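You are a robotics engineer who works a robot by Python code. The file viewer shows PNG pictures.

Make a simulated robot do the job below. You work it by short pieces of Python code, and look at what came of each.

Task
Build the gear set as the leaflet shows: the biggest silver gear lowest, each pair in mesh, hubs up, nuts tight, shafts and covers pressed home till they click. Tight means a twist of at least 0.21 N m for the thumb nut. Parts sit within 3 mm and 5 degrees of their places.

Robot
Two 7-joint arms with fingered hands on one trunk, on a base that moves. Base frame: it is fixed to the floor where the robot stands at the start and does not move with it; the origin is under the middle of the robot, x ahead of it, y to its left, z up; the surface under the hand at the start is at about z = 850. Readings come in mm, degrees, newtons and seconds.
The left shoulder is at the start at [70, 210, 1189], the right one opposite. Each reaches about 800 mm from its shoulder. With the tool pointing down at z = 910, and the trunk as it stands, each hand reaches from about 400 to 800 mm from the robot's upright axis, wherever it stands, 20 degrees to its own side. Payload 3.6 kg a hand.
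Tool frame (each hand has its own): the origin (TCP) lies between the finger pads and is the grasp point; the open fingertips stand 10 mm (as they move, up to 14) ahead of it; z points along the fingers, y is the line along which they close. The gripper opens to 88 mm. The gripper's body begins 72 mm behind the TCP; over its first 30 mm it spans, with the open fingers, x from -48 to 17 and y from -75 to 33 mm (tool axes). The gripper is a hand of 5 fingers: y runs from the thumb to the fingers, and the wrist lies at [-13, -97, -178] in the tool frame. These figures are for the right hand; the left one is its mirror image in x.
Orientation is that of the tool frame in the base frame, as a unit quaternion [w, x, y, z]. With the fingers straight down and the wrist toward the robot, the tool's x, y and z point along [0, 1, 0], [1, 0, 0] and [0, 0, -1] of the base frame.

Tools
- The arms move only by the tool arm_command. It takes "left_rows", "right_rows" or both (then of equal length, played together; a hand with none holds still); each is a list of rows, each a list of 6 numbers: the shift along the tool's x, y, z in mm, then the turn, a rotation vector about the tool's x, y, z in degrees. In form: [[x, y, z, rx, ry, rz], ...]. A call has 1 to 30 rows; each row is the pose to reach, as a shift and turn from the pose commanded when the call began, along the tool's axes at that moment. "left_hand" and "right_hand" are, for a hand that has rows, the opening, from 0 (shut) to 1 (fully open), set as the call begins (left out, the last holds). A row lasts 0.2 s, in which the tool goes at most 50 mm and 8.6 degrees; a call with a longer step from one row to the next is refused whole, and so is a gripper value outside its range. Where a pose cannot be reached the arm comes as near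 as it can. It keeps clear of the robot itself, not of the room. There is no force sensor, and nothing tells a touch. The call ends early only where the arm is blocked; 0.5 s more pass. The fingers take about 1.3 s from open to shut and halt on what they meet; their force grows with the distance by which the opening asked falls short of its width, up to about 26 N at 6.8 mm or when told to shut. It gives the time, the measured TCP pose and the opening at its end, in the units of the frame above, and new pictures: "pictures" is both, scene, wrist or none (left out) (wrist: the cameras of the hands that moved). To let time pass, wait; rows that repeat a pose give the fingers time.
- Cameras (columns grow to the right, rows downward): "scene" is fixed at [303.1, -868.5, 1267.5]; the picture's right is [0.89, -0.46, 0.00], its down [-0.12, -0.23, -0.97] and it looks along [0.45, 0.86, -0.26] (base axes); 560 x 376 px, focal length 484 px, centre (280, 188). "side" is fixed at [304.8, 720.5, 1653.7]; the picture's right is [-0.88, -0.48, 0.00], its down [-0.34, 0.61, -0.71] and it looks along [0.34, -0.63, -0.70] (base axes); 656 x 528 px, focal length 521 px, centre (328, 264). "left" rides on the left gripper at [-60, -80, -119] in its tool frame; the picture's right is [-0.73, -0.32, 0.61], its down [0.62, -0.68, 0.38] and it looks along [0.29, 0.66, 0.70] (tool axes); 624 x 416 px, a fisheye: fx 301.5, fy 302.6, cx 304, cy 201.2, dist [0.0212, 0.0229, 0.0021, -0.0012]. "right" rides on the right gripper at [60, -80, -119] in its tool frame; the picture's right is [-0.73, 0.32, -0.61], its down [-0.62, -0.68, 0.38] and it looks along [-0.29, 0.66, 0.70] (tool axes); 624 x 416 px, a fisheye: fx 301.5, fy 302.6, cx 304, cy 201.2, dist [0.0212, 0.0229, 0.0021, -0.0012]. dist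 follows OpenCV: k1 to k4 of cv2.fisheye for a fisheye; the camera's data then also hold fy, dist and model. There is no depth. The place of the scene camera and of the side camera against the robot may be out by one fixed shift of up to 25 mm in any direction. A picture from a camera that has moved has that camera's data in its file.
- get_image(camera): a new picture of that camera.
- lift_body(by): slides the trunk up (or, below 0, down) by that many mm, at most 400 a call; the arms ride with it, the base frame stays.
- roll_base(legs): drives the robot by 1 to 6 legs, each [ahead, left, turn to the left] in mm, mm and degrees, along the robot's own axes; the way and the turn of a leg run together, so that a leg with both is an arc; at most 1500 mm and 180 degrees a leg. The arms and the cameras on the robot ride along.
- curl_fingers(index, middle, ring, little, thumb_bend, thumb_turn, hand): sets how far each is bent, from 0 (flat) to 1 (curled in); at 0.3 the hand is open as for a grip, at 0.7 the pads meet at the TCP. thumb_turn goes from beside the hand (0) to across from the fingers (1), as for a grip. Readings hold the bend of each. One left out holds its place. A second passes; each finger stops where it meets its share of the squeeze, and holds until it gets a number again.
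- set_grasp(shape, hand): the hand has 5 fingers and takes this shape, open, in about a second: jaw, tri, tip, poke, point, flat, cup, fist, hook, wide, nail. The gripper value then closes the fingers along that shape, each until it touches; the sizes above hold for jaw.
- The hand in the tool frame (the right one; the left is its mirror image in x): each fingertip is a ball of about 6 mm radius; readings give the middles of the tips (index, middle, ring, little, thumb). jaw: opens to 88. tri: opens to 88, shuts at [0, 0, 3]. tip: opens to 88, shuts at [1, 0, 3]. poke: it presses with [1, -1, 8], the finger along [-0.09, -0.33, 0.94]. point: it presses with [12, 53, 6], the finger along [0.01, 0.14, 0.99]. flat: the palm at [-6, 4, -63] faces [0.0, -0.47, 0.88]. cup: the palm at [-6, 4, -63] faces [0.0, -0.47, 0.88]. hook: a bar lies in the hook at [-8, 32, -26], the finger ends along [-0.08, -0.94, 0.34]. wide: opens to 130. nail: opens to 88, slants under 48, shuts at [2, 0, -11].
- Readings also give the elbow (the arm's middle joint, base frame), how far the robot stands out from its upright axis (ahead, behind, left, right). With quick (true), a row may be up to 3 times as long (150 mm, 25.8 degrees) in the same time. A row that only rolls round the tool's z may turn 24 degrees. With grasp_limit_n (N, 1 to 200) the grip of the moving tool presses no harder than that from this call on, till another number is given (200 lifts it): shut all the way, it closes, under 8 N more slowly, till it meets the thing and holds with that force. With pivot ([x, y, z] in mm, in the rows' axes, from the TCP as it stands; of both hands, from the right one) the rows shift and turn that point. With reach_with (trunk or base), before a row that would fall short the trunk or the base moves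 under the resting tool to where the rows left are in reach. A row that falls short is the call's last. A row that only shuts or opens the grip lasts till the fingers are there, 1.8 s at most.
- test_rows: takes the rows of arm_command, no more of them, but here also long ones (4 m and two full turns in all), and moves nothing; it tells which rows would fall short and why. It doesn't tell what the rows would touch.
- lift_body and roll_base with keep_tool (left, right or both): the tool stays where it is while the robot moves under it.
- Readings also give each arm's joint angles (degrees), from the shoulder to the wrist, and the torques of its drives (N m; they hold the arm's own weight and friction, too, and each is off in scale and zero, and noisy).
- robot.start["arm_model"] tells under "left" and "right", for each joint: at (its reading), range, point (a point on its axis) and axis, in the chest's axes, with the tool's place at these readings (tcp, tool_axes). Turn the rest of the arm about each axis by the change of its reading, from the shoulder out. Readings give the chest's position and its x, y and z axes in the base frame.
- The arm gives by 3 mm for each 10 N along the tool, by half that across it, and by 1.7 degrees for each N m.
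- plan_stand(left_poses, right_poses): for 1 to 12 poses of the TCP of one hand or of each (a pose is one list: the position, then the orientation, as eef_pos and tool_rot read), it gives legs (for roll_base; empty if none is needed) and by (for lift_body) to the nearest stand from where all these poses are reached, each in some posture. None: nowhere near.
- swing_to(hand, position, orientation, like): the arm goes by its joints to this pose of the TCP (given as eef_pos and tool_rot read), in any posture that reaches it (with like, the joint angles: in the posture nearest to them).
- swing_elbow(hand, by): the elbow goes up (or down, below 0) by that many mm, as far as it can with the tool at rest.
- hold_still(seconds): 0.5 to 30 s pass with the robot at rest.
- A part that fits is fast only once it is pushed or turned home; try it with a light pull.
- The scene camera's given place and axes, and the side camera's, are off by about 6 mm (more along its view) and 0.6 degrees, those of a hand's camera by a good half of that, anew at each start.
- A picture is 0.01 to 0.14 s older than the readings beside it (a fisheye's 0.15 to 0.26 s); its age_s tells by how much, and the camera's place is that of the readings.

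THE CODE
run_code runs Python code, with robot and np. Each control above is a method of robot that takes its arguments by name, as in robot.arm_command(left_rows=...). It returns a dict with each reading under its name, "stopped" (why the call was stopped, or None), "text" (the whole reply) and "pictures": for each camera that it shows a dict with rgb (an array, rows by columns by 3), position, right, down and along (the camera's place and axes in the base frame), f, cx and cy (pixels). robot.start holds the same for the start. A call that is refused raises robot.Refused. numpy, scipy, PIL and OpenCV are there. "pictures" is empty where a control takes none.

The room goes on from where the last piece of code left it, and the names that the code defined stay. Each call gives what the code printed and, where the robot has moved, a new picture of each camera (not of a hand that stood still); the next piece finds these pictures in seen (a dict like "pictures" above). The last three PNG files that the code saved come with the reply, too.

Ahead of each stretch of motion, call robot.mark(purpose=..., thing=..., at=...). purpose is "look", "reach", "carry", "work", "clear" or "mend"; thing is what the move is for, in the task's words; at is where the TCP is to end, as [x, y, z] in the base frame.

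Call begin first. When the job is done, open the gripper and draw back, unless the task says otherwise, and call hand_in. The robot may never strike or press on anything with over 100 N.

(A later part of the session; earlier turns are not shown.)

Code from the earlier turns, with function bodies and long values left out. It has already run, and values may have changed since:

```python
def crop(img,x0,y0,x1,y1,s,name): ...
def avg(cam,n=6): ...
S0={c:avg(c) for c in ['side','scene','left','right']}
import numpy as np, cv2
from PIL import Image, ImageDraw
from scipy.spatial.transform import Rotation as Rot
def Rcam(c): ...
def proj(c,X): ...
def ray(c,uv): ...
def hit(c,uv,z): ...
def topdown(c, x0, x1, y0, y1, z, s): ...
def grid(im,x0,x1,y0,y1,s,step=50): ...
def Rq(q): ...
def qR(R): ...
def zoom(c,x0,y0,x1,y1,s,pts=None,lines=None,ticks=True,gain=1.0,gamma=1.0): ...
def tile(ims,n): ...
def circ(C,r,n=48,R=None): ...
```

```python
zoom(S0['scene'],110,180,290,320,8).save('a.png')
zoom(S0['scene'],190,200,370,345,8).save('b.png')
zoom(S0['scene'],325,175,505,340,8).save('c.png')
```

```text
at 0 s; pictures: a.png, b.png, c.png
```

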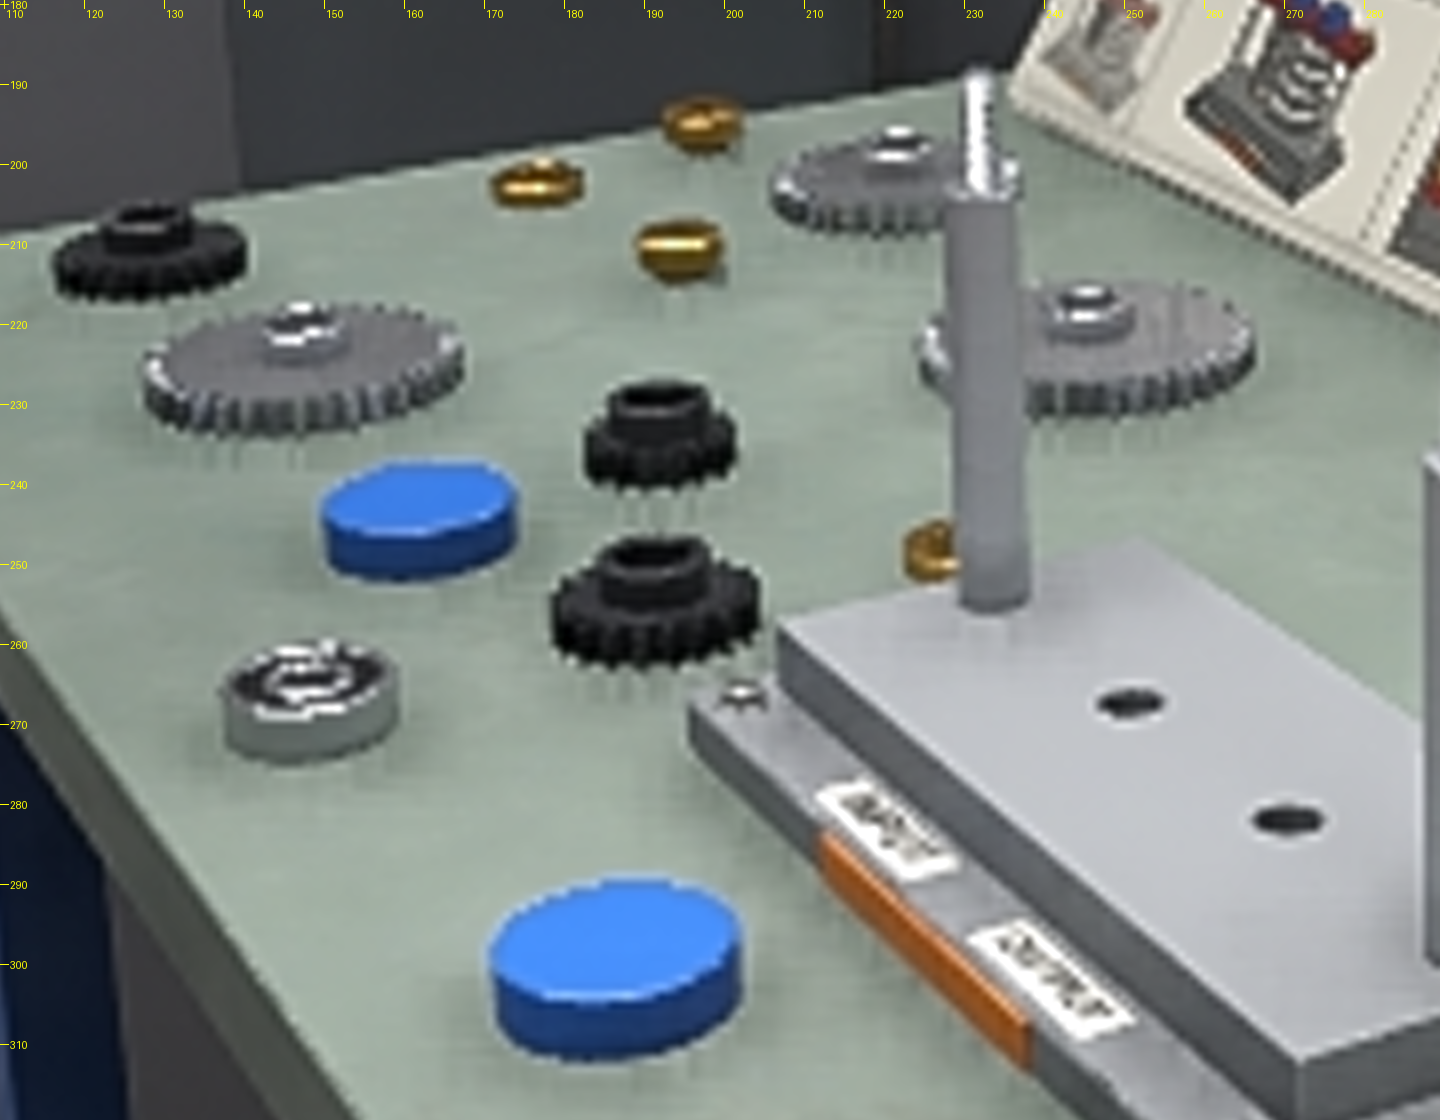

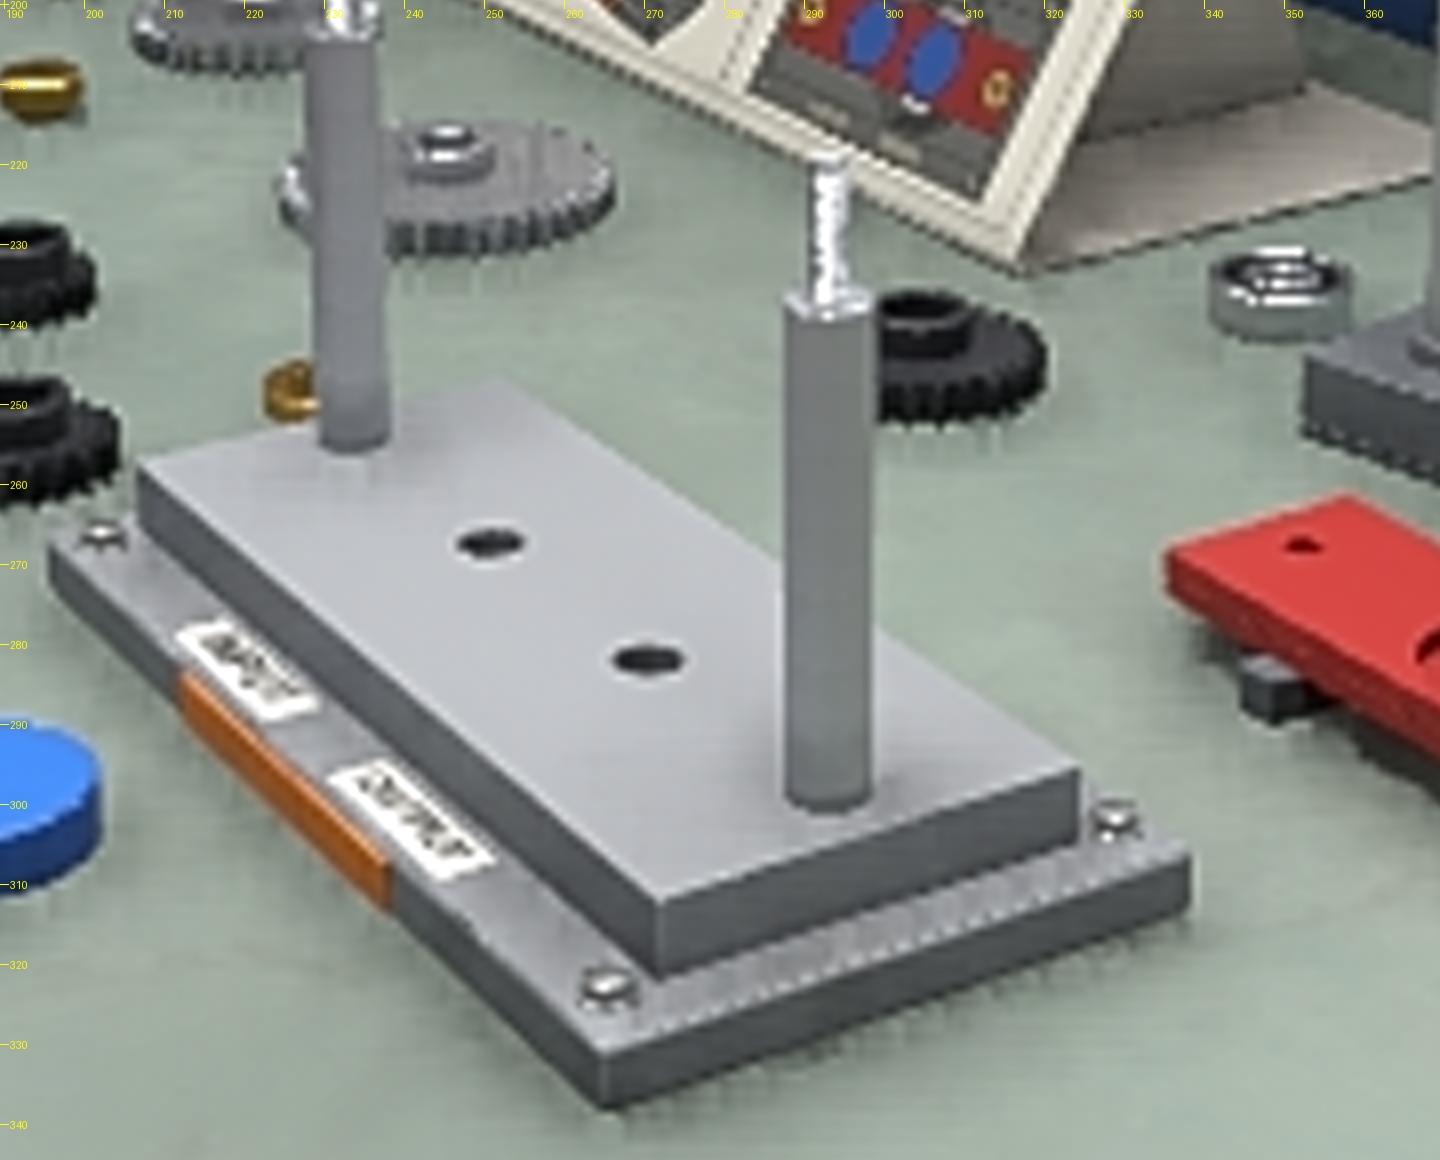

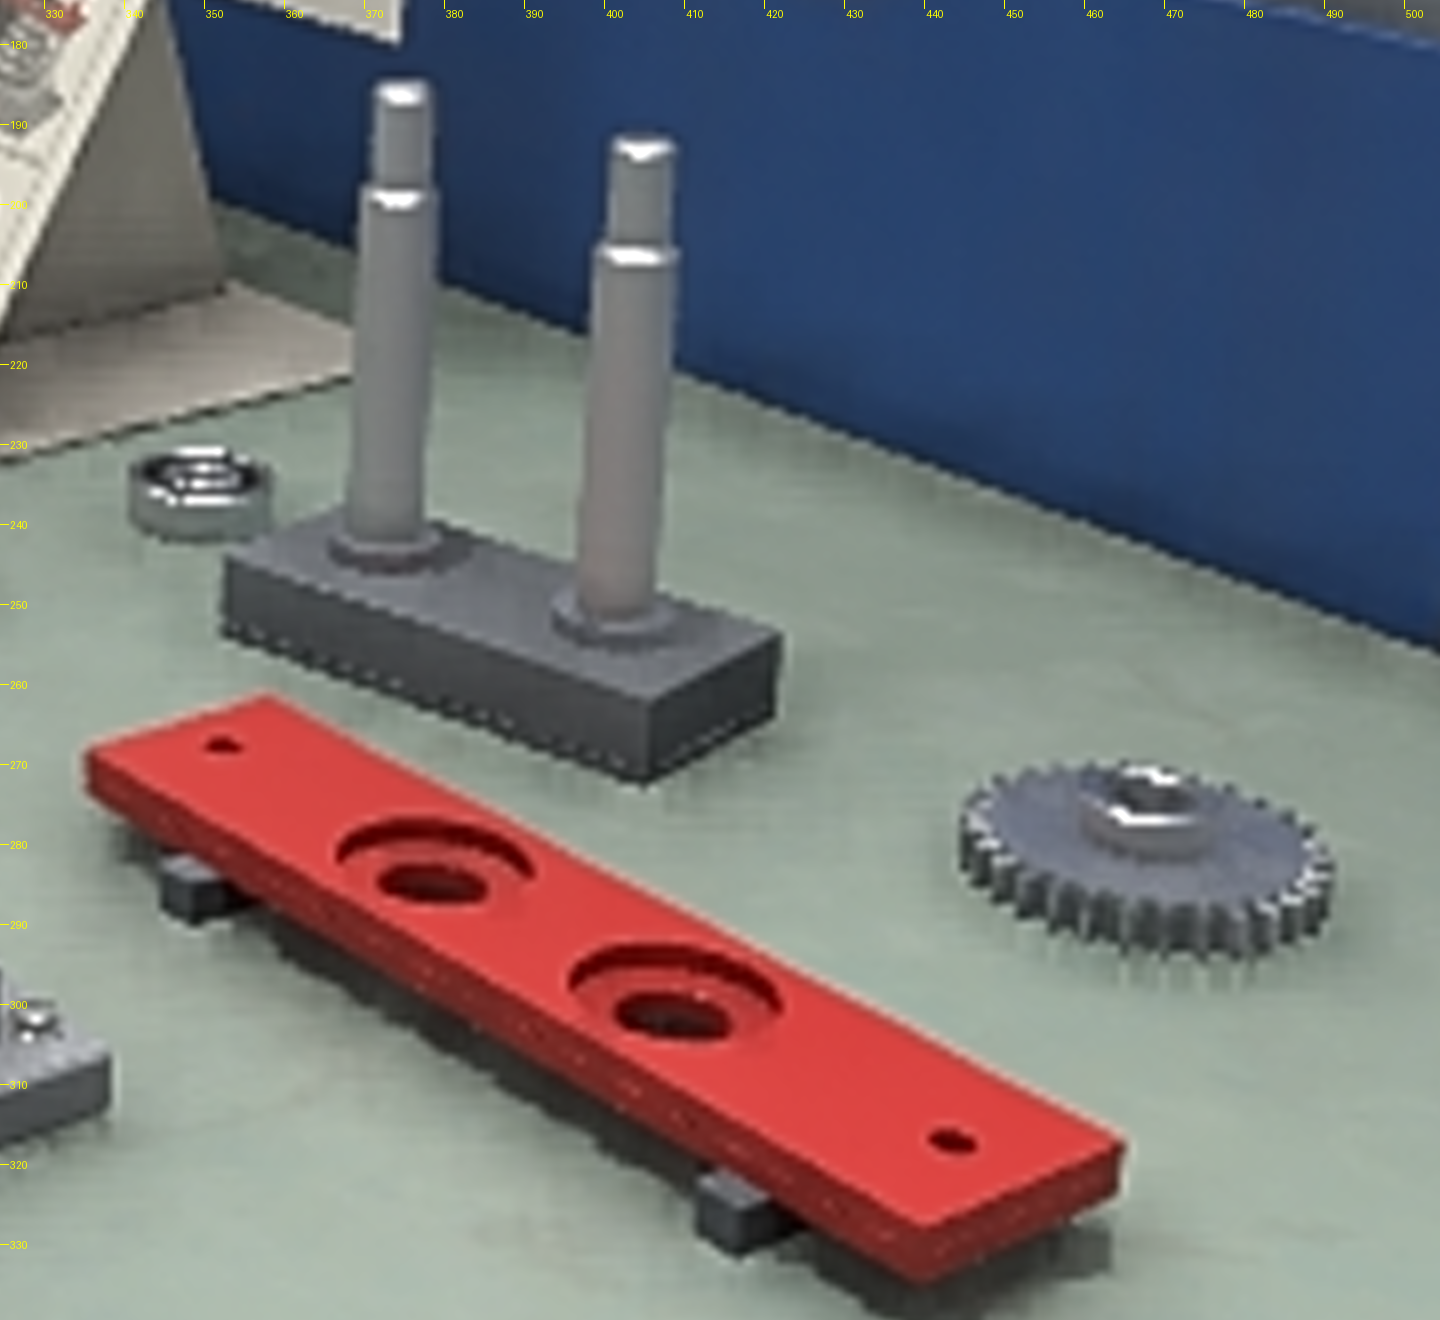

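```python
def Z(x0,y0,s,d): return {k:np.array([v[0]/s+x0-.5,v[1]/s+y0-.5]) for k,v in d.items()}
O={}
O['right']={**Z(0,0,8,dict(S1=(619,224),B1=(116,561),B2=(306,1035),ring1=(650,815),pLt=(1025,616),pLs=(989,756),B4=(1352,618))),
 **Z(50,140,6,dict(hI=(599,196),hO=(835,370),cov1=(293,679),pRt=(1362,313),pRs=(1286,372),cFL=(180,121),cFR=(1040,741),sFL=(154,191),sFR=(989,789))),
 **Z(140,20,6,dict(bea2=(394,245),shA=(790,143),shB=(974,273),S4=(1056,688),brL=(611,720),boL=(781,873),boR=(950,1006)))}
O['left']={**Z(400,0,6,dict(hI=(508,708),hO=(680,535),pLt=(153,538),pLs=(198,630),pRs=(794,49),cov1=(932,1031),cFL=(413,1061),cFR=(1025,420),sFL=(456,1113),sFR=(1051,483),brL=(286,307))),
 **Z(280,160,6,dict(S1=(208,197),ring1=(714,151),B2=(884,353),B1=(455,516),cov2=(684,704),bea1=(1170,628))),
 **Z(330,0,7,dict(shA=(210,83),bea2=(198,594),B4=(346,766),boL=(986,224),boR=(1131,88)))}
O['side']={**Z(230,125,6,dict(shA=(224,157),shB=(279,70),S4=(364,164),brL=(568,401),brR=(762,152),boL=(637,325),boR=(701,243),bea2=(101,563),B4=(333,651),hI=(878,613),hO=(943,510),pLt=(829,432),pLs=(825,502),pRt=(1033,130),pRs=(1026,196),cov1=(1204,737),cFL=(924,798),sFL=(947,832),sFR=(1149,462),sBR=(873,387))),
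 **Z(220,260,6,dict(S1=(222,226),ring1=(661,108),B2=(888,157),B1=(630,343),cov2=(878,397),bea1=(1160,245))),
 **Z(150,335,6,dict(S3=(252,177),nut1=(599,208),S2=(1079,266),nut2=(142,503),ring2=(413,553),B3=(900,680)))}
O['scene']={**Z(110,180,8,dict(B3=(149,212),ring2=(537,177),nut2=(702,112),nut1=(679,233),S3=(897,139),S2=(302,316),S1=(1087,296),B1=(659,394),B2=(655,550),cov2=(419,497),bea1=(309,679),cov1=(615,939),hI=(1130,702),hO=(1288,820),pLt=(979,74),pLs=(980,190))),
 **Z(190,200,8,dict(pRt=(830,157),pRs=(828,302),cFL=(138,466),cFR=(660,902),B4=(921,305),bea2=(1281,270),sFL=(101,533),sFR=(607,985),sBR=(1114,819))),
 **Z(325,175,8,dict(shA=(402,88),shB=(642,143),brL=(223,745),brR=(952,1141),boL=(432,884),boR=(673,1016),S4=(1148,792)))}
from scipy.optimize import least_squares
def corr(c,p):
    c=dict(c); R=Rot.from_rotvec(np.radians(p[3:6])).as_matrix()@Rcam(c)
    c['position']=np.asarray(c['position'])+p[:3]; c['right'],c['down'],c['along']=R.T
    return c
def tri(cs,uvs):
    A=np.zeros((3,3));b=np.zeros(3)
    for c,uv in zip(cs,uvs):
        d=ray(c,uv);M=np.eye(3)-np.outer(d,d);A+=M;b+=M@c['position']
    return np.linalg.solve(A,b)
cams=['right','left','side','scene']
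names=sorted({k for c in cams for k in O[c]})
X0=np.array([tri([S0[c] for c in cams if n in O[c]],[O[c][n] for c in cams if n in O[c]]) for n in names])
ix={n:i for i,n in enumerate(names)}
groups=[['S1','S2','S3','S4','B1','B2','B3','B4'],['hI','hO','cFL','cFR'],['ring1','ring2'],['nut1','nut2'],['cov1','cov2'],['bea1','bea2'],['pLt','pRt'],['pLs','pRs'],['shA','shB'],['brL','brR'],['boL','boR'],['sFL','sFR','sBR']]
def res(p):
    X=p[24:].reshape(-1,3);r=[]
    for i,c in enumerate(cams):
        q=p[6*i:6*i+6];cc=corr(S0[c],q)
        ks=list(O[c]); r+=list(((proj(cc,X[[ix[k] for k in ks]])-np.array([O[c][k] for k in ks]))/0.3).ravel())
        r+=list(q[:3]/(2.5 if i<2 else 15))+list(q[3:]/(0.3 if i<2 else .6))
    for g in groups:
        z=X[[ix[k] for k in g],2]; r+=list((z-z.mean())/0.1)
    r+=list((X[ix['pLt'],:2]-X[ix['pLs'],:2])/.1)+list((X[ix['pRt'],:2]-X[ix['pRs'],:2])/.1)
    return np.array(r)
sol=least_squares(res,np.r_[np.zeros(24),X0.ravel()],loss='soft_l1')
print(sol.cost,len(sol.fun)); print(np.round(sol.x[:24].reshape(4,6),2))
XP={n:sol.x[24:].reshape(-1,3)[i] for n,i in ix.items()}
C0={c:corr(S0[c],sol.x[6*i:6*i+6]) for i,c in enumerate(cams)}
for n in names: print(n,np.round(XP[n],1),{c:np.round(proj(C0[c],XP[n])-O[c][n],1).tolist() for c in cams if n in O[c]})
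for a,b in [('hI','hO'),('pLt','pRt'),('brL','brR'),('boL','boR'),('shA','shB')]:
    d=XP[a]-XP[b]; print(a,b,np.linalg.norm(d),np.degrees(np.arctan2(-d[0],d[1])),(XP[a]+XP[b])/2)
```

```text
31.151270009381214 279
[[  0.76   0.14  -1.    -0.06  -0.14   0.02]
 [ -0.68  -0.42   1.61   0.07   0.05   0.03]
 [ -4.64   7.56  -7.01  -0.34   0.06  -0.18]
 [  2.15   3.14 -10.92  -0.2    0.5   -0.36]]
B1 [616.1 157.6 871.6] {'right': [-0.1, 0.0], 'left': [-0.1, -0.2], 'side': [0.0, 0.1], 'scene': [0.0, 0.1]}
B2 [577.8  43.9 871.6] {'right': [0.2, -0.3], 'left': [0.0, -0.0], 'side': [0.3, 0.5], 'scene': [-0.1, 0.4]}
B3 [521.6 410.  871.6] {'side': [-0.1, -0.1], 'scene': [-0.3, -0.0]}
B4 [814.6 -15.6 871.6] {'right': [0.1, 0.1], 'left': [-0.1, 0.1], 'side': [-0.1, 0.0], 'scene': [-0.0, 0.0]}
S1 [760.1 178.3 871.6] {'right': [-0.0, -0.3], 'left': [0.0, 0.1], 'side': [0.1, -0.1], 'scene': [0.1, 0.0]}
S2 [541.1 276.5 871.6] {'side': [-0.2, -0.1], 'scene': [-0.2, 0.2]}
S3 [770.8 367.6 871.6] {'side': [-0.1, -0.0], 'scene': [-0.1, 0.1]}
S4 [ 983.2 -312.1  871.6] {'right': [0.1, -0.0], 'side': [0.0, -0.1], 'scene': [-0.1, -0.1]}
bea1 [484.6  28.3 863.3] {'left': [0.1, -0.0], 'side': [-0.1, 0.0], 'scene': [-0.1, -0.2]}
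bea2 [928.5 -24.7 863.3] {'right': [0.1, 0.1], 'left': [-0.2, 0.1], 'side': [0.0, -0.0], 'scene': [-0.0, 0.3]}
boL [ 816.7 -264.8  867.8] {'right': [-0.1, -0.0], 'left': [0.1, 0.1], 'side': [-0.0, -0.0], 'scene': [0.1, -0.0]}
boR [ 821.8 -334.4  867.8] {'right': [0.0, -0.1], 'left': [0.1, -0.1], 'side': [-0.1, -0.1], 'scene': [-0.1, 0.0]}
brL [ 811.7 -194.7  874.1] {'right': [-0.0, 0.4], 'left': [-0.2, 0.0], 'side': [0.0, 0.0], 'scene': [0.1, -0.3]}
brR [ 826.3 -404.7  874.1] {'side': [0.0, 0.1], 'scene': [0.0, -0.0]}
cFL [581.8 -39.2 883.1] {'right': [-0.2, 0.2], 'left': [-0.0, -0.2], 'side': [-0.3, -0.4], 'scene': [-0.2, -0.4]}
cFR [ 598.3 -281.4  883. ] {'right': [0.1, -0.0], 'left': [0.0, -0.4], 'scene': [-0.5, -0.2]}
cov1 [ 509.9 -138.1  863.7] {'right': [0.0, -0.0], 'left': [-0.0, 0.0], 'side': [0.1, 0.1], 'scene': [0.1, 0.1]}
cov2 [539.2 132.1 863.6] {'left': [-0.2, 0.1], 'side': [0.1, -0.4], 'scene': [0.0, 0.1]}
hI [ 637.7 -121.9  883.1] {'right': [0.0, 0.1], 'left': [0.1, 0.3], 'side': [-0.1, 0.3], 'scene': [0.3, 0.2]}
hO [ 642.3 -191.8  883.1] {'right': [0.0, 0.1], 'left': [-0.0, 0.2], 'side': [-0.2, 0.1], 'scene': [0.1, 0.1]}
nut1 [677.3 323.5 864.4] {'side': [0.1, 0.2], 'scene': [0.3, -0.1]}
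nut2 [732.1 463.4 864.4] {'side': [0.1, 0.1], 'scene': [0.2, -0.4]}
pLs [633.2 -52.1 987.4] {'right': [-0.2, 0.0], 'left': [0.1, 0.0], 'side': [-0.2, -0.3], 'scene': [0.2, -0.0]}
pLt [ 633.2  -52.1 1016.2] {'right': [0.1, 0.1], 'left': [-0.1, 0.1], 'side': [-0.1, -0.1], 'scene': [-0.2, -0.2]}
pRs [ 647.1 -261.4  987.4] {'right': [-0.3, -0.1], 'left': [0.1, 0.1], 'side': [0.1, -0.3], 'scene': [0.2, -0.0]}
pRt [ 647.1 -261.4 1016.2] {'right': [-0.0, -0.1], 'side': [0.2, -0.3], 'scene': [0.0, 0.3]}
ring1 [664.8  47.2 856.5] {'right': [-0.1, 0.1], 'left': [-0.0, -0.3], 'side': [-0.0, 0.2]}
ring2 [661.4 436.7 856.5] {'side': [0.1, 0.1], 'scene': [0.2, -0.2]}
sBR [ 707.8 -272.5  867.5] {'side': [0.2, 0.3], 'scene': [0.2, -0.1]}
sFL [571.7 -41.2 867.5] {'right': [-0.1, -0.1], 'left': [0.1, -0.1], 'side': [-0.0, 0.2], 'scene': [0.1, 0.2]}
sFR [ 587.9 -280.1  867.5] {'right': [0.3, -0.4], 'left': [0.2, -0.0], 'side': [-0.0, 0.2], 'scene': [-0.3, -0.0]}
shA [ 918.9 -117.1  999.4] {'right': [0.0, 0.1], 'left': [-0.1, 0.0], 'side': [0.0, 0.3], 'scene': [0.1, 0.1]}
shB [ 937.3 -184.2  999.4] {'right': [0.2, -0.0], 'side': [-0.1, -0.4], 'scene': [-0.3, -0.0]}
hI hO 70.04088230699591 3.727091477115366 [ 640.0003215  -156.877922    883.10156258]
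pLt pRt 209.75615190270386 3.801170563590445 [ 640.11035265 -156.76429221 1016.23402378]
brL brR 210.52994176066267 3.9917890744361926 [ 818.98313569 -299.67762832  874.0975462 ]
boL boR 69.83831808553239 4.123737309638479 [ 819.2518271  -299.60549112  867.75804931]
shA shB 69.49976705984227 15.353912109290997 [ 928.10839038 -150.64681371  999.37892454]
at 0 s; pictures: none, as the robot has not moved
```

```python
def patch(c,C,z,h,s,rings=(),gamma=1.0):
    im=topdown(c,C[0]-h,C[0]+h,C[1]-h,C[1]+h,z,s)
    if gamma!=1: im=(255*(im/255.)**gamma).astype(np.uint8)
    im=Image.fromarray(im); d=ImageDraw.Draw(im)
    for r in rings:
        for a in np.arange(0,360,30):
            d.arc([(h-r)*s,(h-r)*s,(h+r)*s,(h+r)*s],a-4,a+4,fill=(255,0,255))
    return im
def polar(c,C,z,r,n=720):
    a=np.arange(n)*2*np.pi/n
    P=np.stack([C[0]+r*np.cos(a),C[1]+r*np.sin(a),np.full(n,z)],-1); uv=proj(c,P).astype(np.float32)
    g=c['rgb'].astype(np.float32).mean(2)
    return cv2.remap(g,uv[None,:,0],uv[None,:,1],cv2.INTER_CUBIC)[0]
ims=[]
for n,c in [('S1','side'),('S2','side'),('S3','side'),('S4','scene'),('B1','left'),('B2','left'),('B3','side'),('B4','right')]:
    ims.append(patch(C0[c],XP[n],863.6,60,3.3,rings=(20,30,40,50),gamma=.6 if n[0]=='B' else 1))
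    best=[]
    for r in np.arange(15,58,.5):
        v=polar(C0[c],XP[n],863.6,r); F=np.fft.rfft(v-v.mean())/360; k=np.argmax(abs(F[12:55]))+12
        best.append((round(abs(F[k]),1),r,k))
    print(n,sorted(best)[::-1][:6])
tile(ims,4).save('a.png')
ims=[]
for n,c,z in [('ring1','left',856.5),('ring2','side',856.5),('nut1','side',864.4),('nut2','side',864.4),('bea1','left',863.3),('cov1','right',863.7),('B2','left',871.6),('S2','side',871.6),('hI','right',883.1),('boL','right',874.1),('boL','right',867.8),('brL','right',874.1)]:
    ims.append(patch(C0[c],XP[n],z,30,6.5,rings=(5,10,15,20,25),gamma=.6 if n[0]=='B' else 1))
tile(ims,4).save('b.png')
```

```text
S1 [(np.float32(41.1), np.float64(50.5), np.int64(41)), (np.float32(40.4), np.float64(50.0), np.int64(41)), (np.float32(40.0), np.float64(51.0), np.int64(41)), (np.float32(37.7), np.float64(51.5), np.int64(41)), (np.float32(37.7), np.float64(49.5), np.int64(41)), (np.float32(35.6), np.float64(52.0), np.int64(42))]
S2 [(np.float32(47.8), np.float64(45.0), np.int64(37)), (np.float32(47.7), np.float64(45.5), np.int64(37)), (np.float32(46.1), np.float64(44.5), np.int64(37)), (np.float32(45.6), np.float64(46.0), np.int64(37)), (np.float32(45.5), np.float64(43.0), np.int64(35)), (np.float32(43.7), np.float64(43.5), np.int64(35))]
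S3 [(np.float32(47.3), np.float64(41.5), np.int64(34)), (np.float32(46.8), np.float64(41.0), np.int64(34)), (np.float32(46.4), np.float64(42.0), np.int64(34)), (np.float32(44.2), np.float64(40.5), np.int64(34)), (np.float32(43.7), np.float64(42.5), np.int64(34)), (np.float32(39.2), np.float64(40.0), np.int64(34))]
S4 [(np.float32(9.8), np.float64(43.5), np.int64(36)), (np.float32(9.8), np.float64(43.0), np.int64(36)), (np.float32(9.6), np.float64(42.5), np.int64(36)), (np.float32(9.5), np.float64(44.0), np.int64(36)), (np.float32(9.4), np.float64(42.0), np.int64(36)), (np.float32(9.4), np.float64(41.0), np.int64(35))]
B1 [(np.float32(10.0), np.float64(20.0), np.int64(14)), (np.float32(10.0), np.float64(19.5), np.int64(14)), (np.float32(9.8), np.float64(19.0), np.int64(14)), (np.float32(9.6), np.float64(20.5), np.int64(14)), (np.float32(8.9), np.float64(18.5), np.int64(14)), (np.float32(8.5), np.float64(21.0), np.int64(14))]
B2 [(np.float32(18.3), np.float64(23.5), np.int64(18)), (np.float32(17.9), np.float64(24.0), np.int64(18)), (np.float32(17.5), np.float64(23.0), np.int64(18)), (np.float32(16.5), np.float64(24.5), np.int64(18)), (np.float32(15.9), np.float64(22.5), np.int64(18)), (np.float32(14.1), np.float64(25.0), np.int64(18))]
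B3 [(np.float32(35.0), np.float64(27.5), np.int64(21)), (np.float32(34.1), np.float64(27.0), np.int64(21)), (np.float32(33.0), np.float64(28.0), np.int64(21)), (np.float32(30.2), np.float64(26.5), np.int64(21)), (np.float32(29.2), np.float64(26.0), np.int64(20)), (np.float32(29.1), np.float64(28.5), np.int64(21))]
B4 [(np.float32(11.5), np.float64(30.0), np.int64(23)), (np.float32(11.3), np.float64(30.5), np.int64(23)), (np.float32(11.0), np.float64(29.5), np.int64(23)), (np.float32(10.4), np.float64(31.0), np.int64(23)), (np.float32(10.1), np.float64(31.5), np.int64(24)), (np.float32(10.0), np.float64(29.0), np.int64(23))]
at 0 s; pictures: a.png, b.png
```

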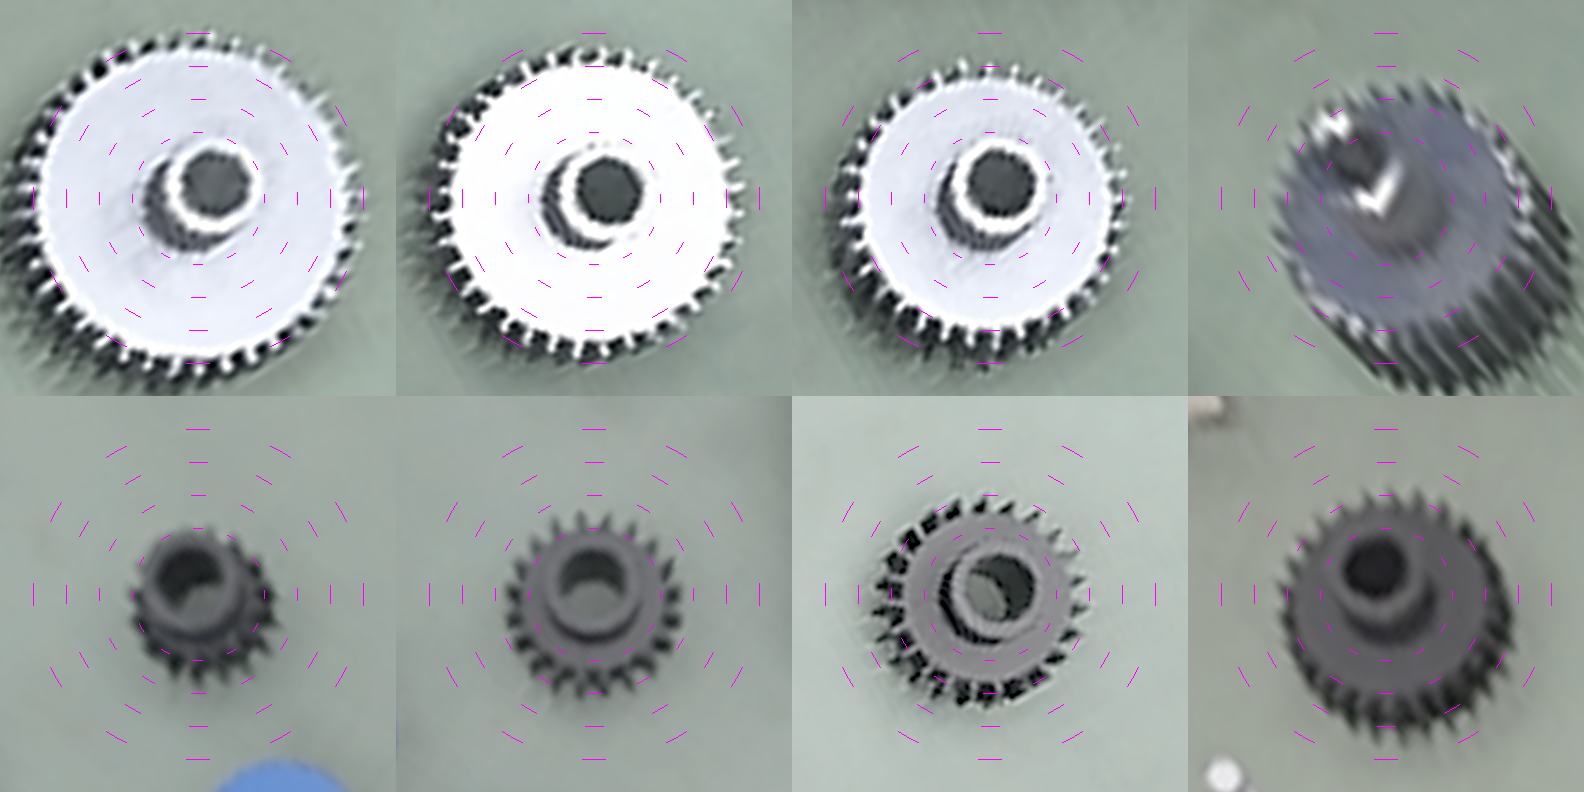

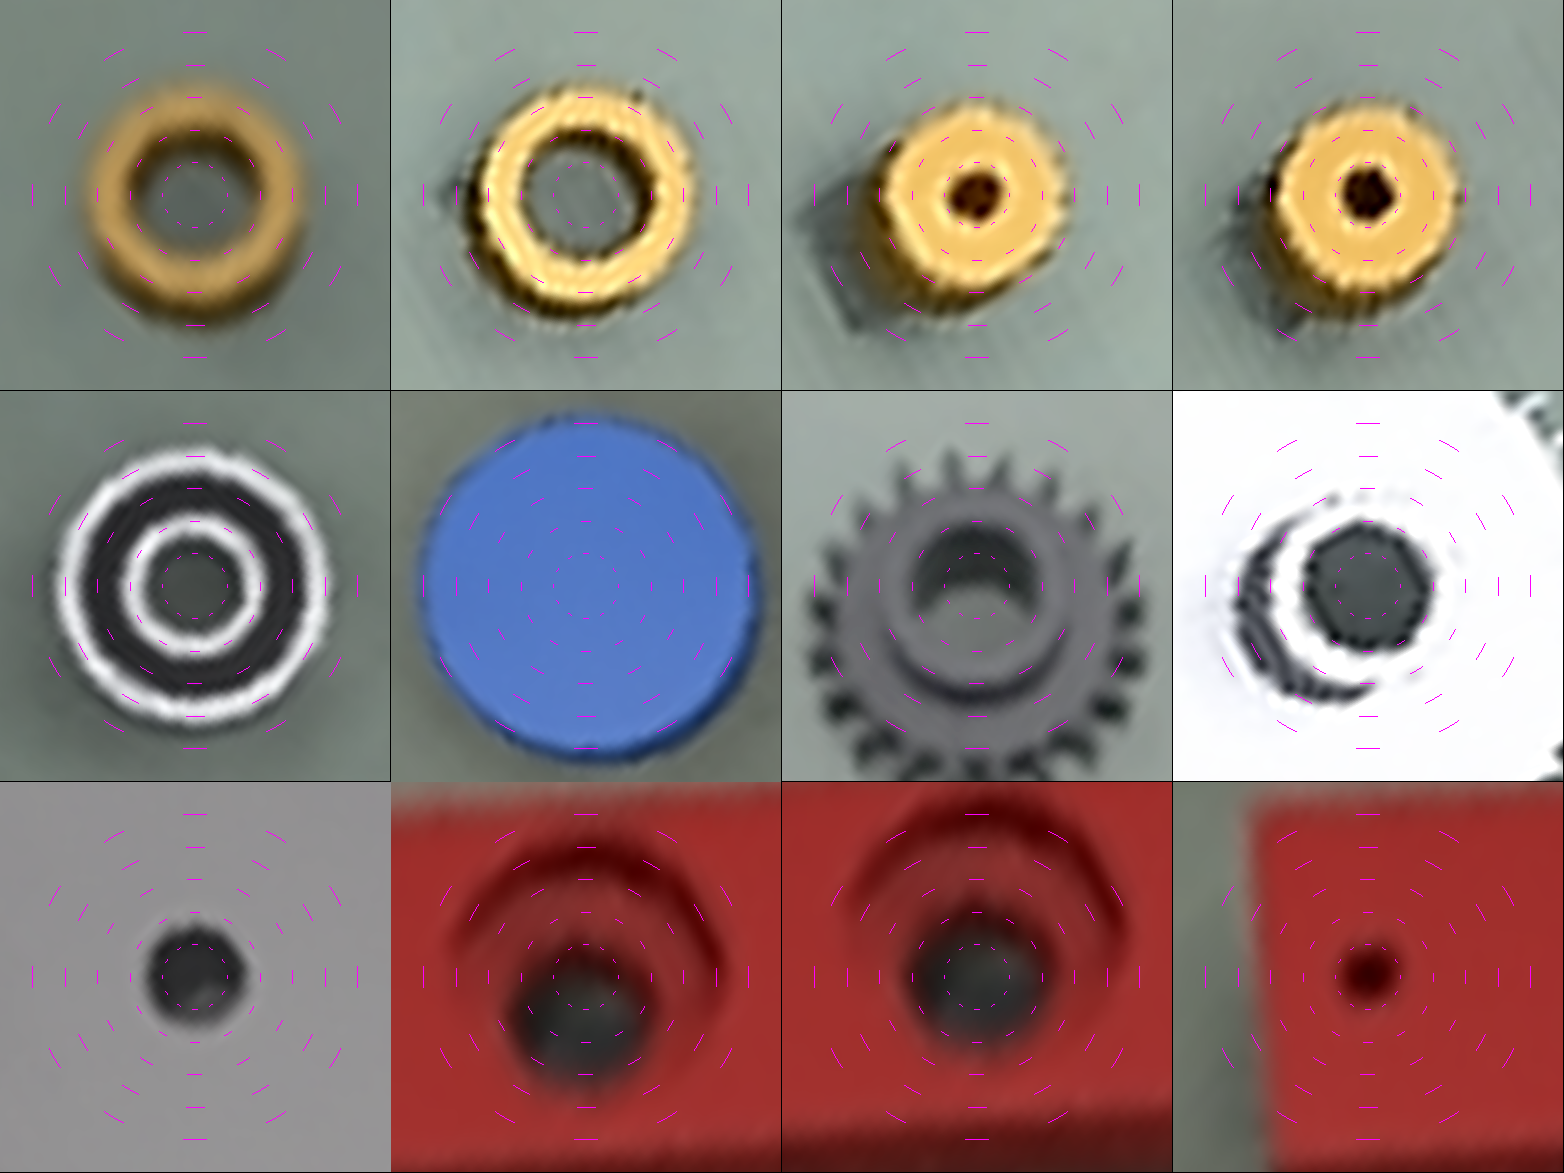

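```python
zoom(C0['side'],0,180,656,528,2.2,gamma=.7).save('a.png')
tile([zoom(C0['left'],330,240,624,416,3,gamma=.6),zoom(C0['right'],0,230,294,416,3,gamma=.6),zoom(C0['scene'],0,150,294,376,3,gamma=.6),zoom(C0['scene'],0,0,260,160,3.4,gamma=.7)],2).save('b.png')
def Rdown(yaw=0,roll=0,hand='right',pitch=0):
    R0=np.array([[0,1,0],[1,0,0],[0,0,-1.]]).T
    sg=1 if hand=='right' else -1
    return Rot.from_euler('z',yaw,degrees=True).as_matrix()@R0@Rot.from_euler('y',sg*roll,degrees=True).as_matrix()@Rot.from_euler('x',pitch,degrees=True).as_matrix()
print(Rdown(0,30,'right').round(2))
def PS(p,R): return [float(x) for x in p]+qR(R)
print(robot.plan_stand(right_poses=[PS([919,-117,965],Rdown()),PS([937,-184,1010],Rdown()),PS([638,-122,1010],Rdown()),PS([642,-192,970],Rdown()),PS([983,-312,870],Rdown())]))
print(robot.plan_stand(right_poses=[PS([919,-117,965],Rdown()),PS([937,-184,1010],Rdown()),PS([638,-122,1010],Rdown()),PS([642,-192,970],Rdown())]))
```

```text
[[ 0.    1.    0.  ]
 [ 0.87  0.    0.5 ]
 [ 0.5   0.   -0.87]]
{'stopped': None, 'text': 'legs: [[300.0, -225.0, 0.0], [0.0, 0.0, 15.0]]\nby: -100.0', 'legs': [[300.0, -225.0, 0.0], [0.0, 0.0, 15.0]], 'by': -100.0, 'pictures': {}}
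{'stopped': None, 'text': 'legs: [[375.0, -75.0, 0.0]]\nby: 200.0', 'legs': [[375.0, -75.0, 0.0]], 'by': 200.0, 'pictures': {}}
at 0 s; pictures: scene, side, a.png, b.png
```

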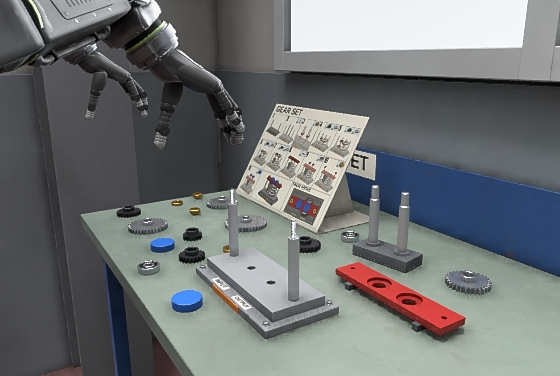

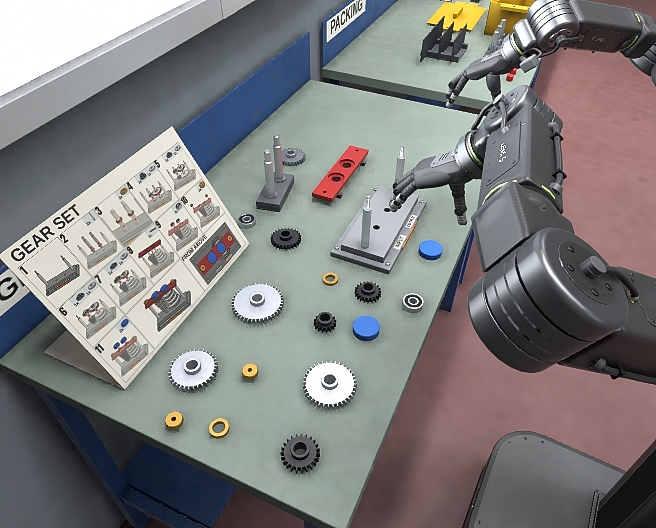

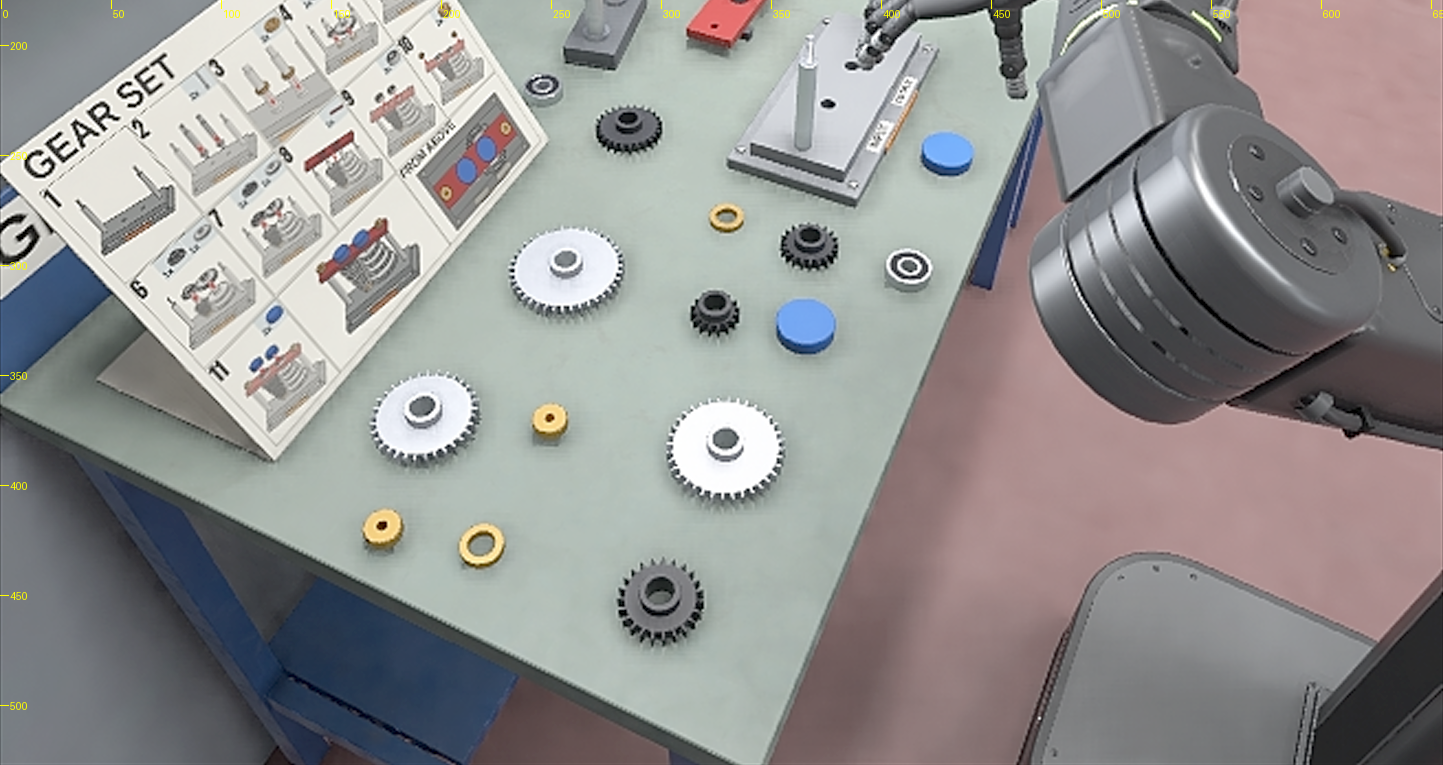

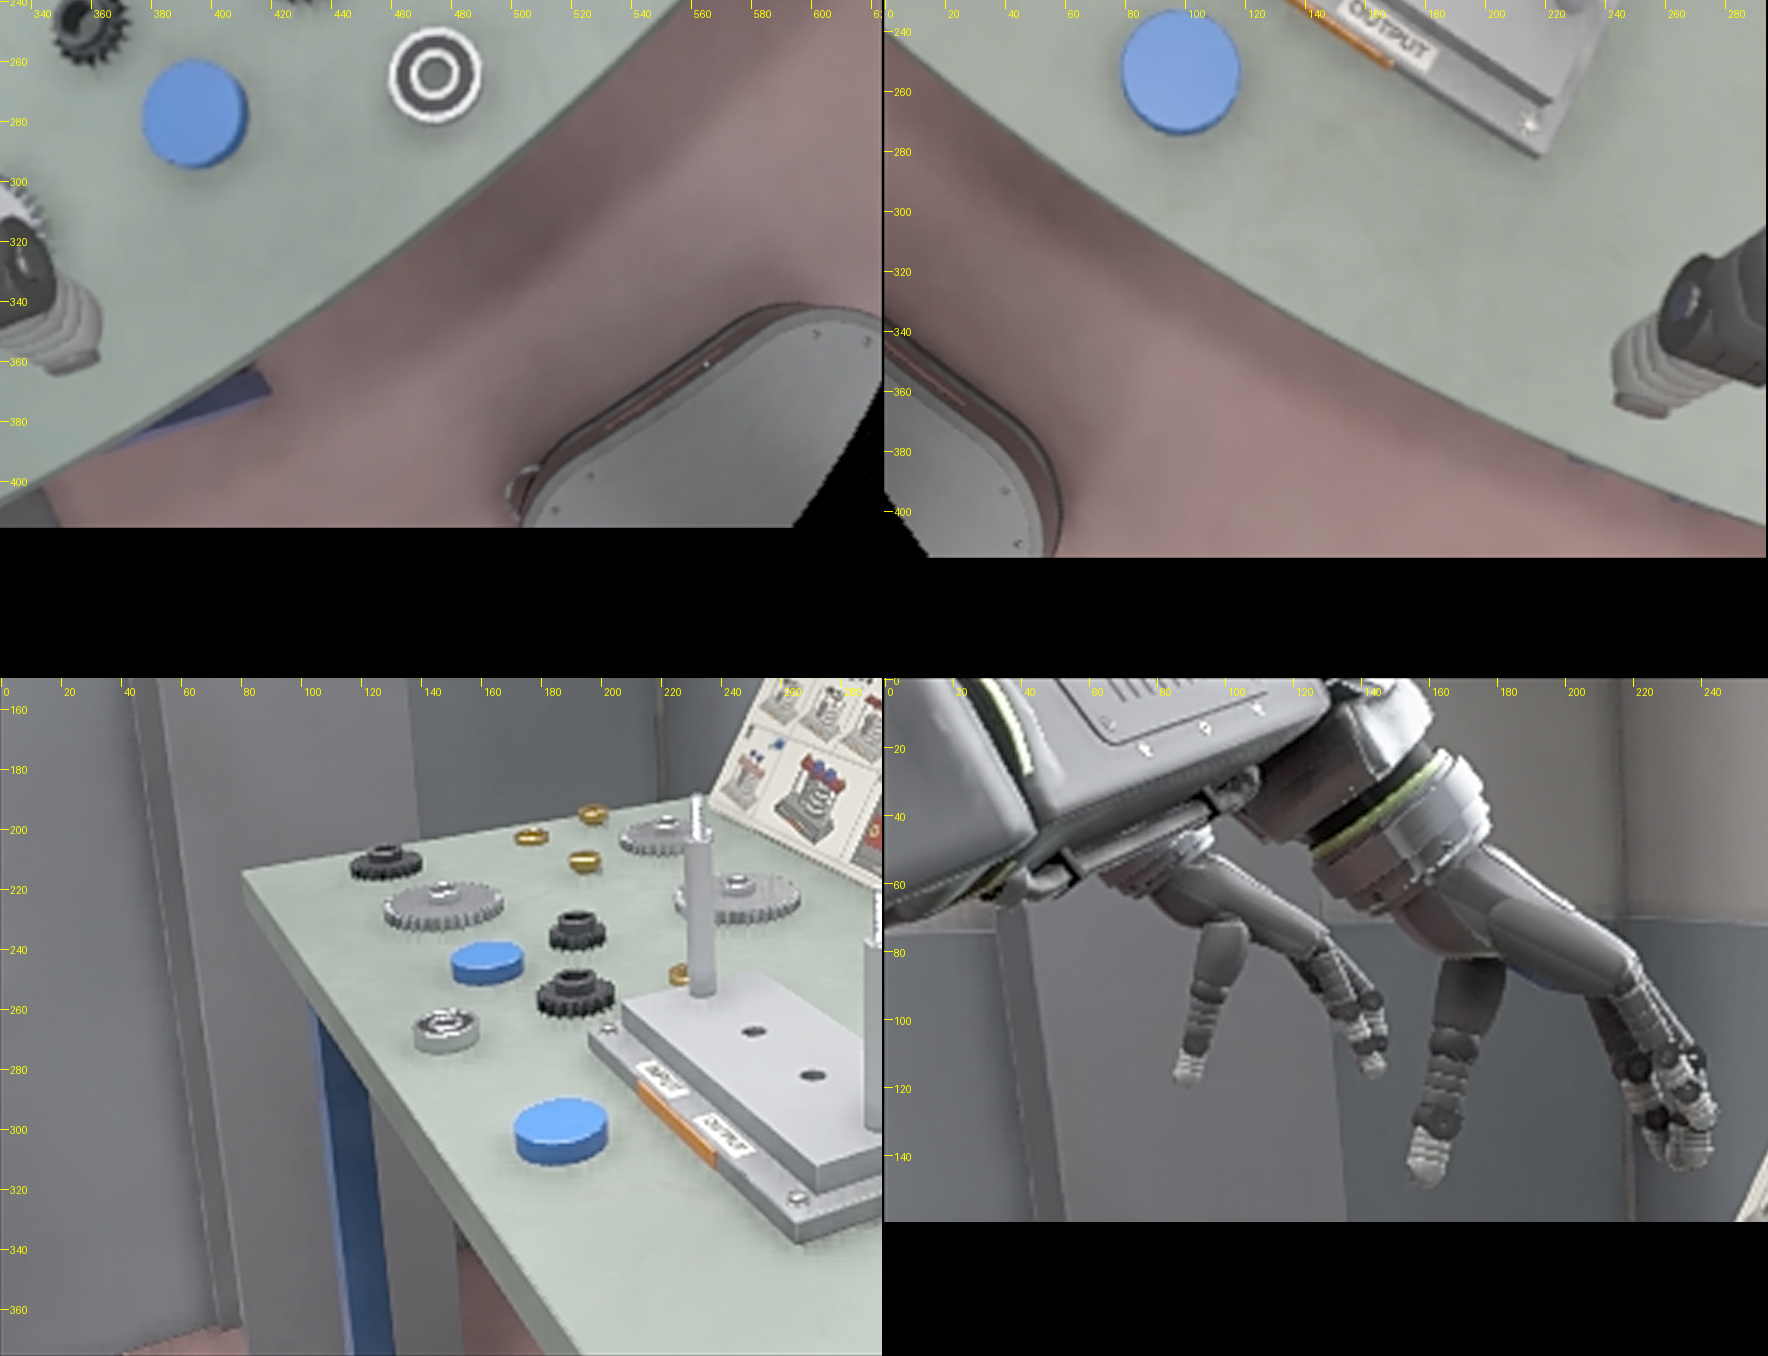

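```python
AM=robot.start['arm_model']
def fk(hand,q,full=False):
    m=AM[hand]; pts=np.array(m['point'],float); ax=np.array(m['axis'],float); ax/=np.linalg.norm(ax,axis=1)[:,None]
    R=np.eye(3); t=np.zeros(3); P=[];A=[]
    for i in range(7):
        p=R@pts[i]+t; a=R@ax[i]; P.append(p);A.append(a)
        Ri=Rot.from_rotvec(a*np.radians(q[i]-m['at'][i])).as_matrix()
        R=Ri@R; t=Ri@(t-p)+p
    tcp=R@np.array(m['tcp'])+t; T=R@np.array(m['tool_axes']).T
    return (tcp,T,np.array(P),np.array(A)) if full else (tcp,T)
def ik(hand,p,R,q0=None,w=0.02):
    m=AM[hand]; rg=np.array(m['range']); q0=np.array(m['at'] if q0 is None else q0,float); q0=np.clip(q0,rg[:,0]+1.01,rg[:,1]-1.01)
    def f(q):
        t,T=fk(hand,q); return np.r_[t-p,3*np.degrees(Rot.from_matrix(T@R.T).as_rotvec()),w*(q-q0)]
    s=least_squares(f,q0,bounds=(rg[:,0]+1,rg[:,1]-1),max_nfev=60)
    return s.x,np.linalg.norm(s.fun[:6])
for h in ['left','right']:
    t,T,Pp,A=fk(h,AM[h]['at'],True); print(h,np.linalg.norm(Pp[3]-Pp[1]),np.linalg.norm(Pp[5]-Pp[3]),T.T@(Pp[5]-t),T.T@A[6])
    for q4 in (2,10,20,30,144):
        q=np.array(AM[h]['at']);q[3]=q4; t,T,Pp,A=fk(h,q,True); print(q4,np.linalg.norm(Pp[5]-Pp[1]))
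c=C0['side']
print('table',hit(c,np.array([[0,364],[347,528],[311,80],[470,245],[437,310]]),851.5).round())
for z in (0,100,150,200,250,300): print(z,'shelf',hit(c,np.array([[235,488],[213,528],[122,494],[147,521]]),z).round().tolist(),'base',hit(c,np.array([[497,441],[473,520],[525,432],[624,472],[596,491]]),z).round().tolist())
print('leg floor',hit(c,np.array([[443,311],[451,311]]),0).round(),hit(C0['left'],np.array([[420,370],[415,362]]),0).round())
for z in (200,250,300,350): print(z,hit(C0['left'],np.array([[515,402],[585,345],[610,343]]),z).round().tolist(),hit(C0['right'],np.array([[0,350],[40,378],[53,405]]),z).round().tolist())
print('leaflet',[tri([C0['side'],C0['scene']],[np.array(a),np.array(b)]).round() for a,b in [((171.7,126),(369.2,116.5)),((249,243.5),(317,232.5)),((124.5,389),(235.5,192)),((-1.5,255.5),(276.5,103))]])
print('cabinet',hit(C0['scene'],np.array([[275,70],[559,82]]),1300))
```

```text
left 308.1474484723182 292.6703435608056 [  12.6639   -96.87528 -177.79418] [-1.28602592e-05 -6.01827930e-01 -7.98635947e-01]
2 598.9174308249175
10 600.789133999066
20 599.0157154453941
30 592.6864933421763
144 240.56886791716965
right 308.1113110549498 292.7734106779507 [ -12.51394  -96.88148 -177.80142] [-3.18012487e-06  6.01859972e-01  7.98612318e-01]
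2 598.983185395235
10 600.8559474733931
20 599.0833450711602
30 592.7543691268346
144 240.598947425631
table [[1089.  526.  851.]
 [ 405.  473.  852.]
 [1177. -762.  852.]
 [ 437. -203.  852.]
 [ 435.   18.  852.]]
0 shelf [[879.0, 264.0, 0.0], [867.0, 392.0, 0.0], [1177.0, 448.0, 0.0], [1053.0, 472.0, 0.0]] base [[200.0, -288.0, 0.0], [194.0, -2.0, 0.0], [125.0, -366.0, 0.0], [-188.0, -380.0, 0.0], [-118.0, -272.0, 0.0]]
100 shelf [[844.0, 292.0, 100.0], [832.0, 413.0, 100.0], [1124.0, 465.0, 100.0], [1007.0, 487.0, 100.0]] base [[206.0, -226.0, 100.0], [200.0, 42.0, 100.0], [136.0, -300.0, 100.0], [-159.0, -313.0, 100.0], [-93.0, -212.0, 100.0]]
150 shelf [[827.0, 306.0, 150.0], [815.0, 423.0, 150.0], [1097.0, 474.0, 150.0], [984.0, 495.0, 150.0]] base [[209.0, -195.0, 150.0], [204.0, 64.0, 150.0], [141.0, -266.0, 150.0], [-144.0, -279.0, 150.0], [-80.0, -181.0, 150.0]]
200 shelf [[809.0, 321.0, 200.0], [798.0, 433.0, 200.0], [1070.0, 482.0, 200.0], [961.0, 503.0, 200.0]] base [[212.0, -164.0, 200.0], [207.0, 86.0, 200.0], [146.0, -233.0, 200.0], [-129.0, -245.0, 200.0], [-68.0, -151.0, 200.0]]
250 shelf [[791.0, 335.0, 250.0], [781.0, 443.0, 250.0], [1044.0, 491.0, 250.0], [938.0, 511.0, 250.0]] base [[215.0, -134.0, 250.0], [210.0, 109.0, 250.0], [152.0, -200.0, 250.0], [-114.0, -212.0, 250.0], [-55.0, -120.0, 250.0]]
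300 shelf [[774.0, 349.0, 300.0], [763.0, 454.0, 300.0], [1017.0, 499.0, 300.0], [916.0, 518.0, 300.0]] base [[218.0, -103.0, 300.0], [213.0, 131.0, 300.0], [157.0, -167.0, 300.0], [-99.0, -178.0, 300.0], [-42.0, -90.0, 300.0]]
leg floor [[ 555. -748.    0.]
 [ 526. -764.    0.]] [[454. 425.   0.]
 [494. 429.   0.]]
200 [[195.0, 142.0, 200.0], [220.0, -126.0, 200.0], [177.0, -191.0, 200.0]] [[210.0, 19.0, 200.0], [215.0, -124.0, 200.0], [167.0, -197.0, 200.0]]
250 [[203.0, 137.0, 250.0], [228.0, -118.0, 250.0], [187.0, -181.0, 250.0]] [[220.0, 9.0, 250.0], [224.0, -127.0, 250.0], [179.0, -197.0, 250.0]]
300 [[212.0, 132.0, 300.0], [235.0, -111.0, 300.0], [197.0, -170.0, 300.0]] [[230.0, -0.0, 300.0], [234.0, -130.0, 300.0], [192.0, -197.0, 300.0]]
350 [[221.0, 127.0, 350.0], [243.0, -103.0, 350.0], [206.0, -159.0, 350.0]] [[240.0, -10.0, 350.0], [244.0, -134.0, 350.0], [204.0, -197.0, 350.0]]
leaflet [array([1028.,   48., 1115.]), array([879.,  37., 854.]), array([851., 457., 853.]), array([ 999.,  466., 1114.])]
cabinet [[ -380.10358328 -2188.43547943  1300.        ]
 [ -441.76534982 -1343.31290581  1300.        ]]
at 0 s; pictures: none, as the robot has not moved
```

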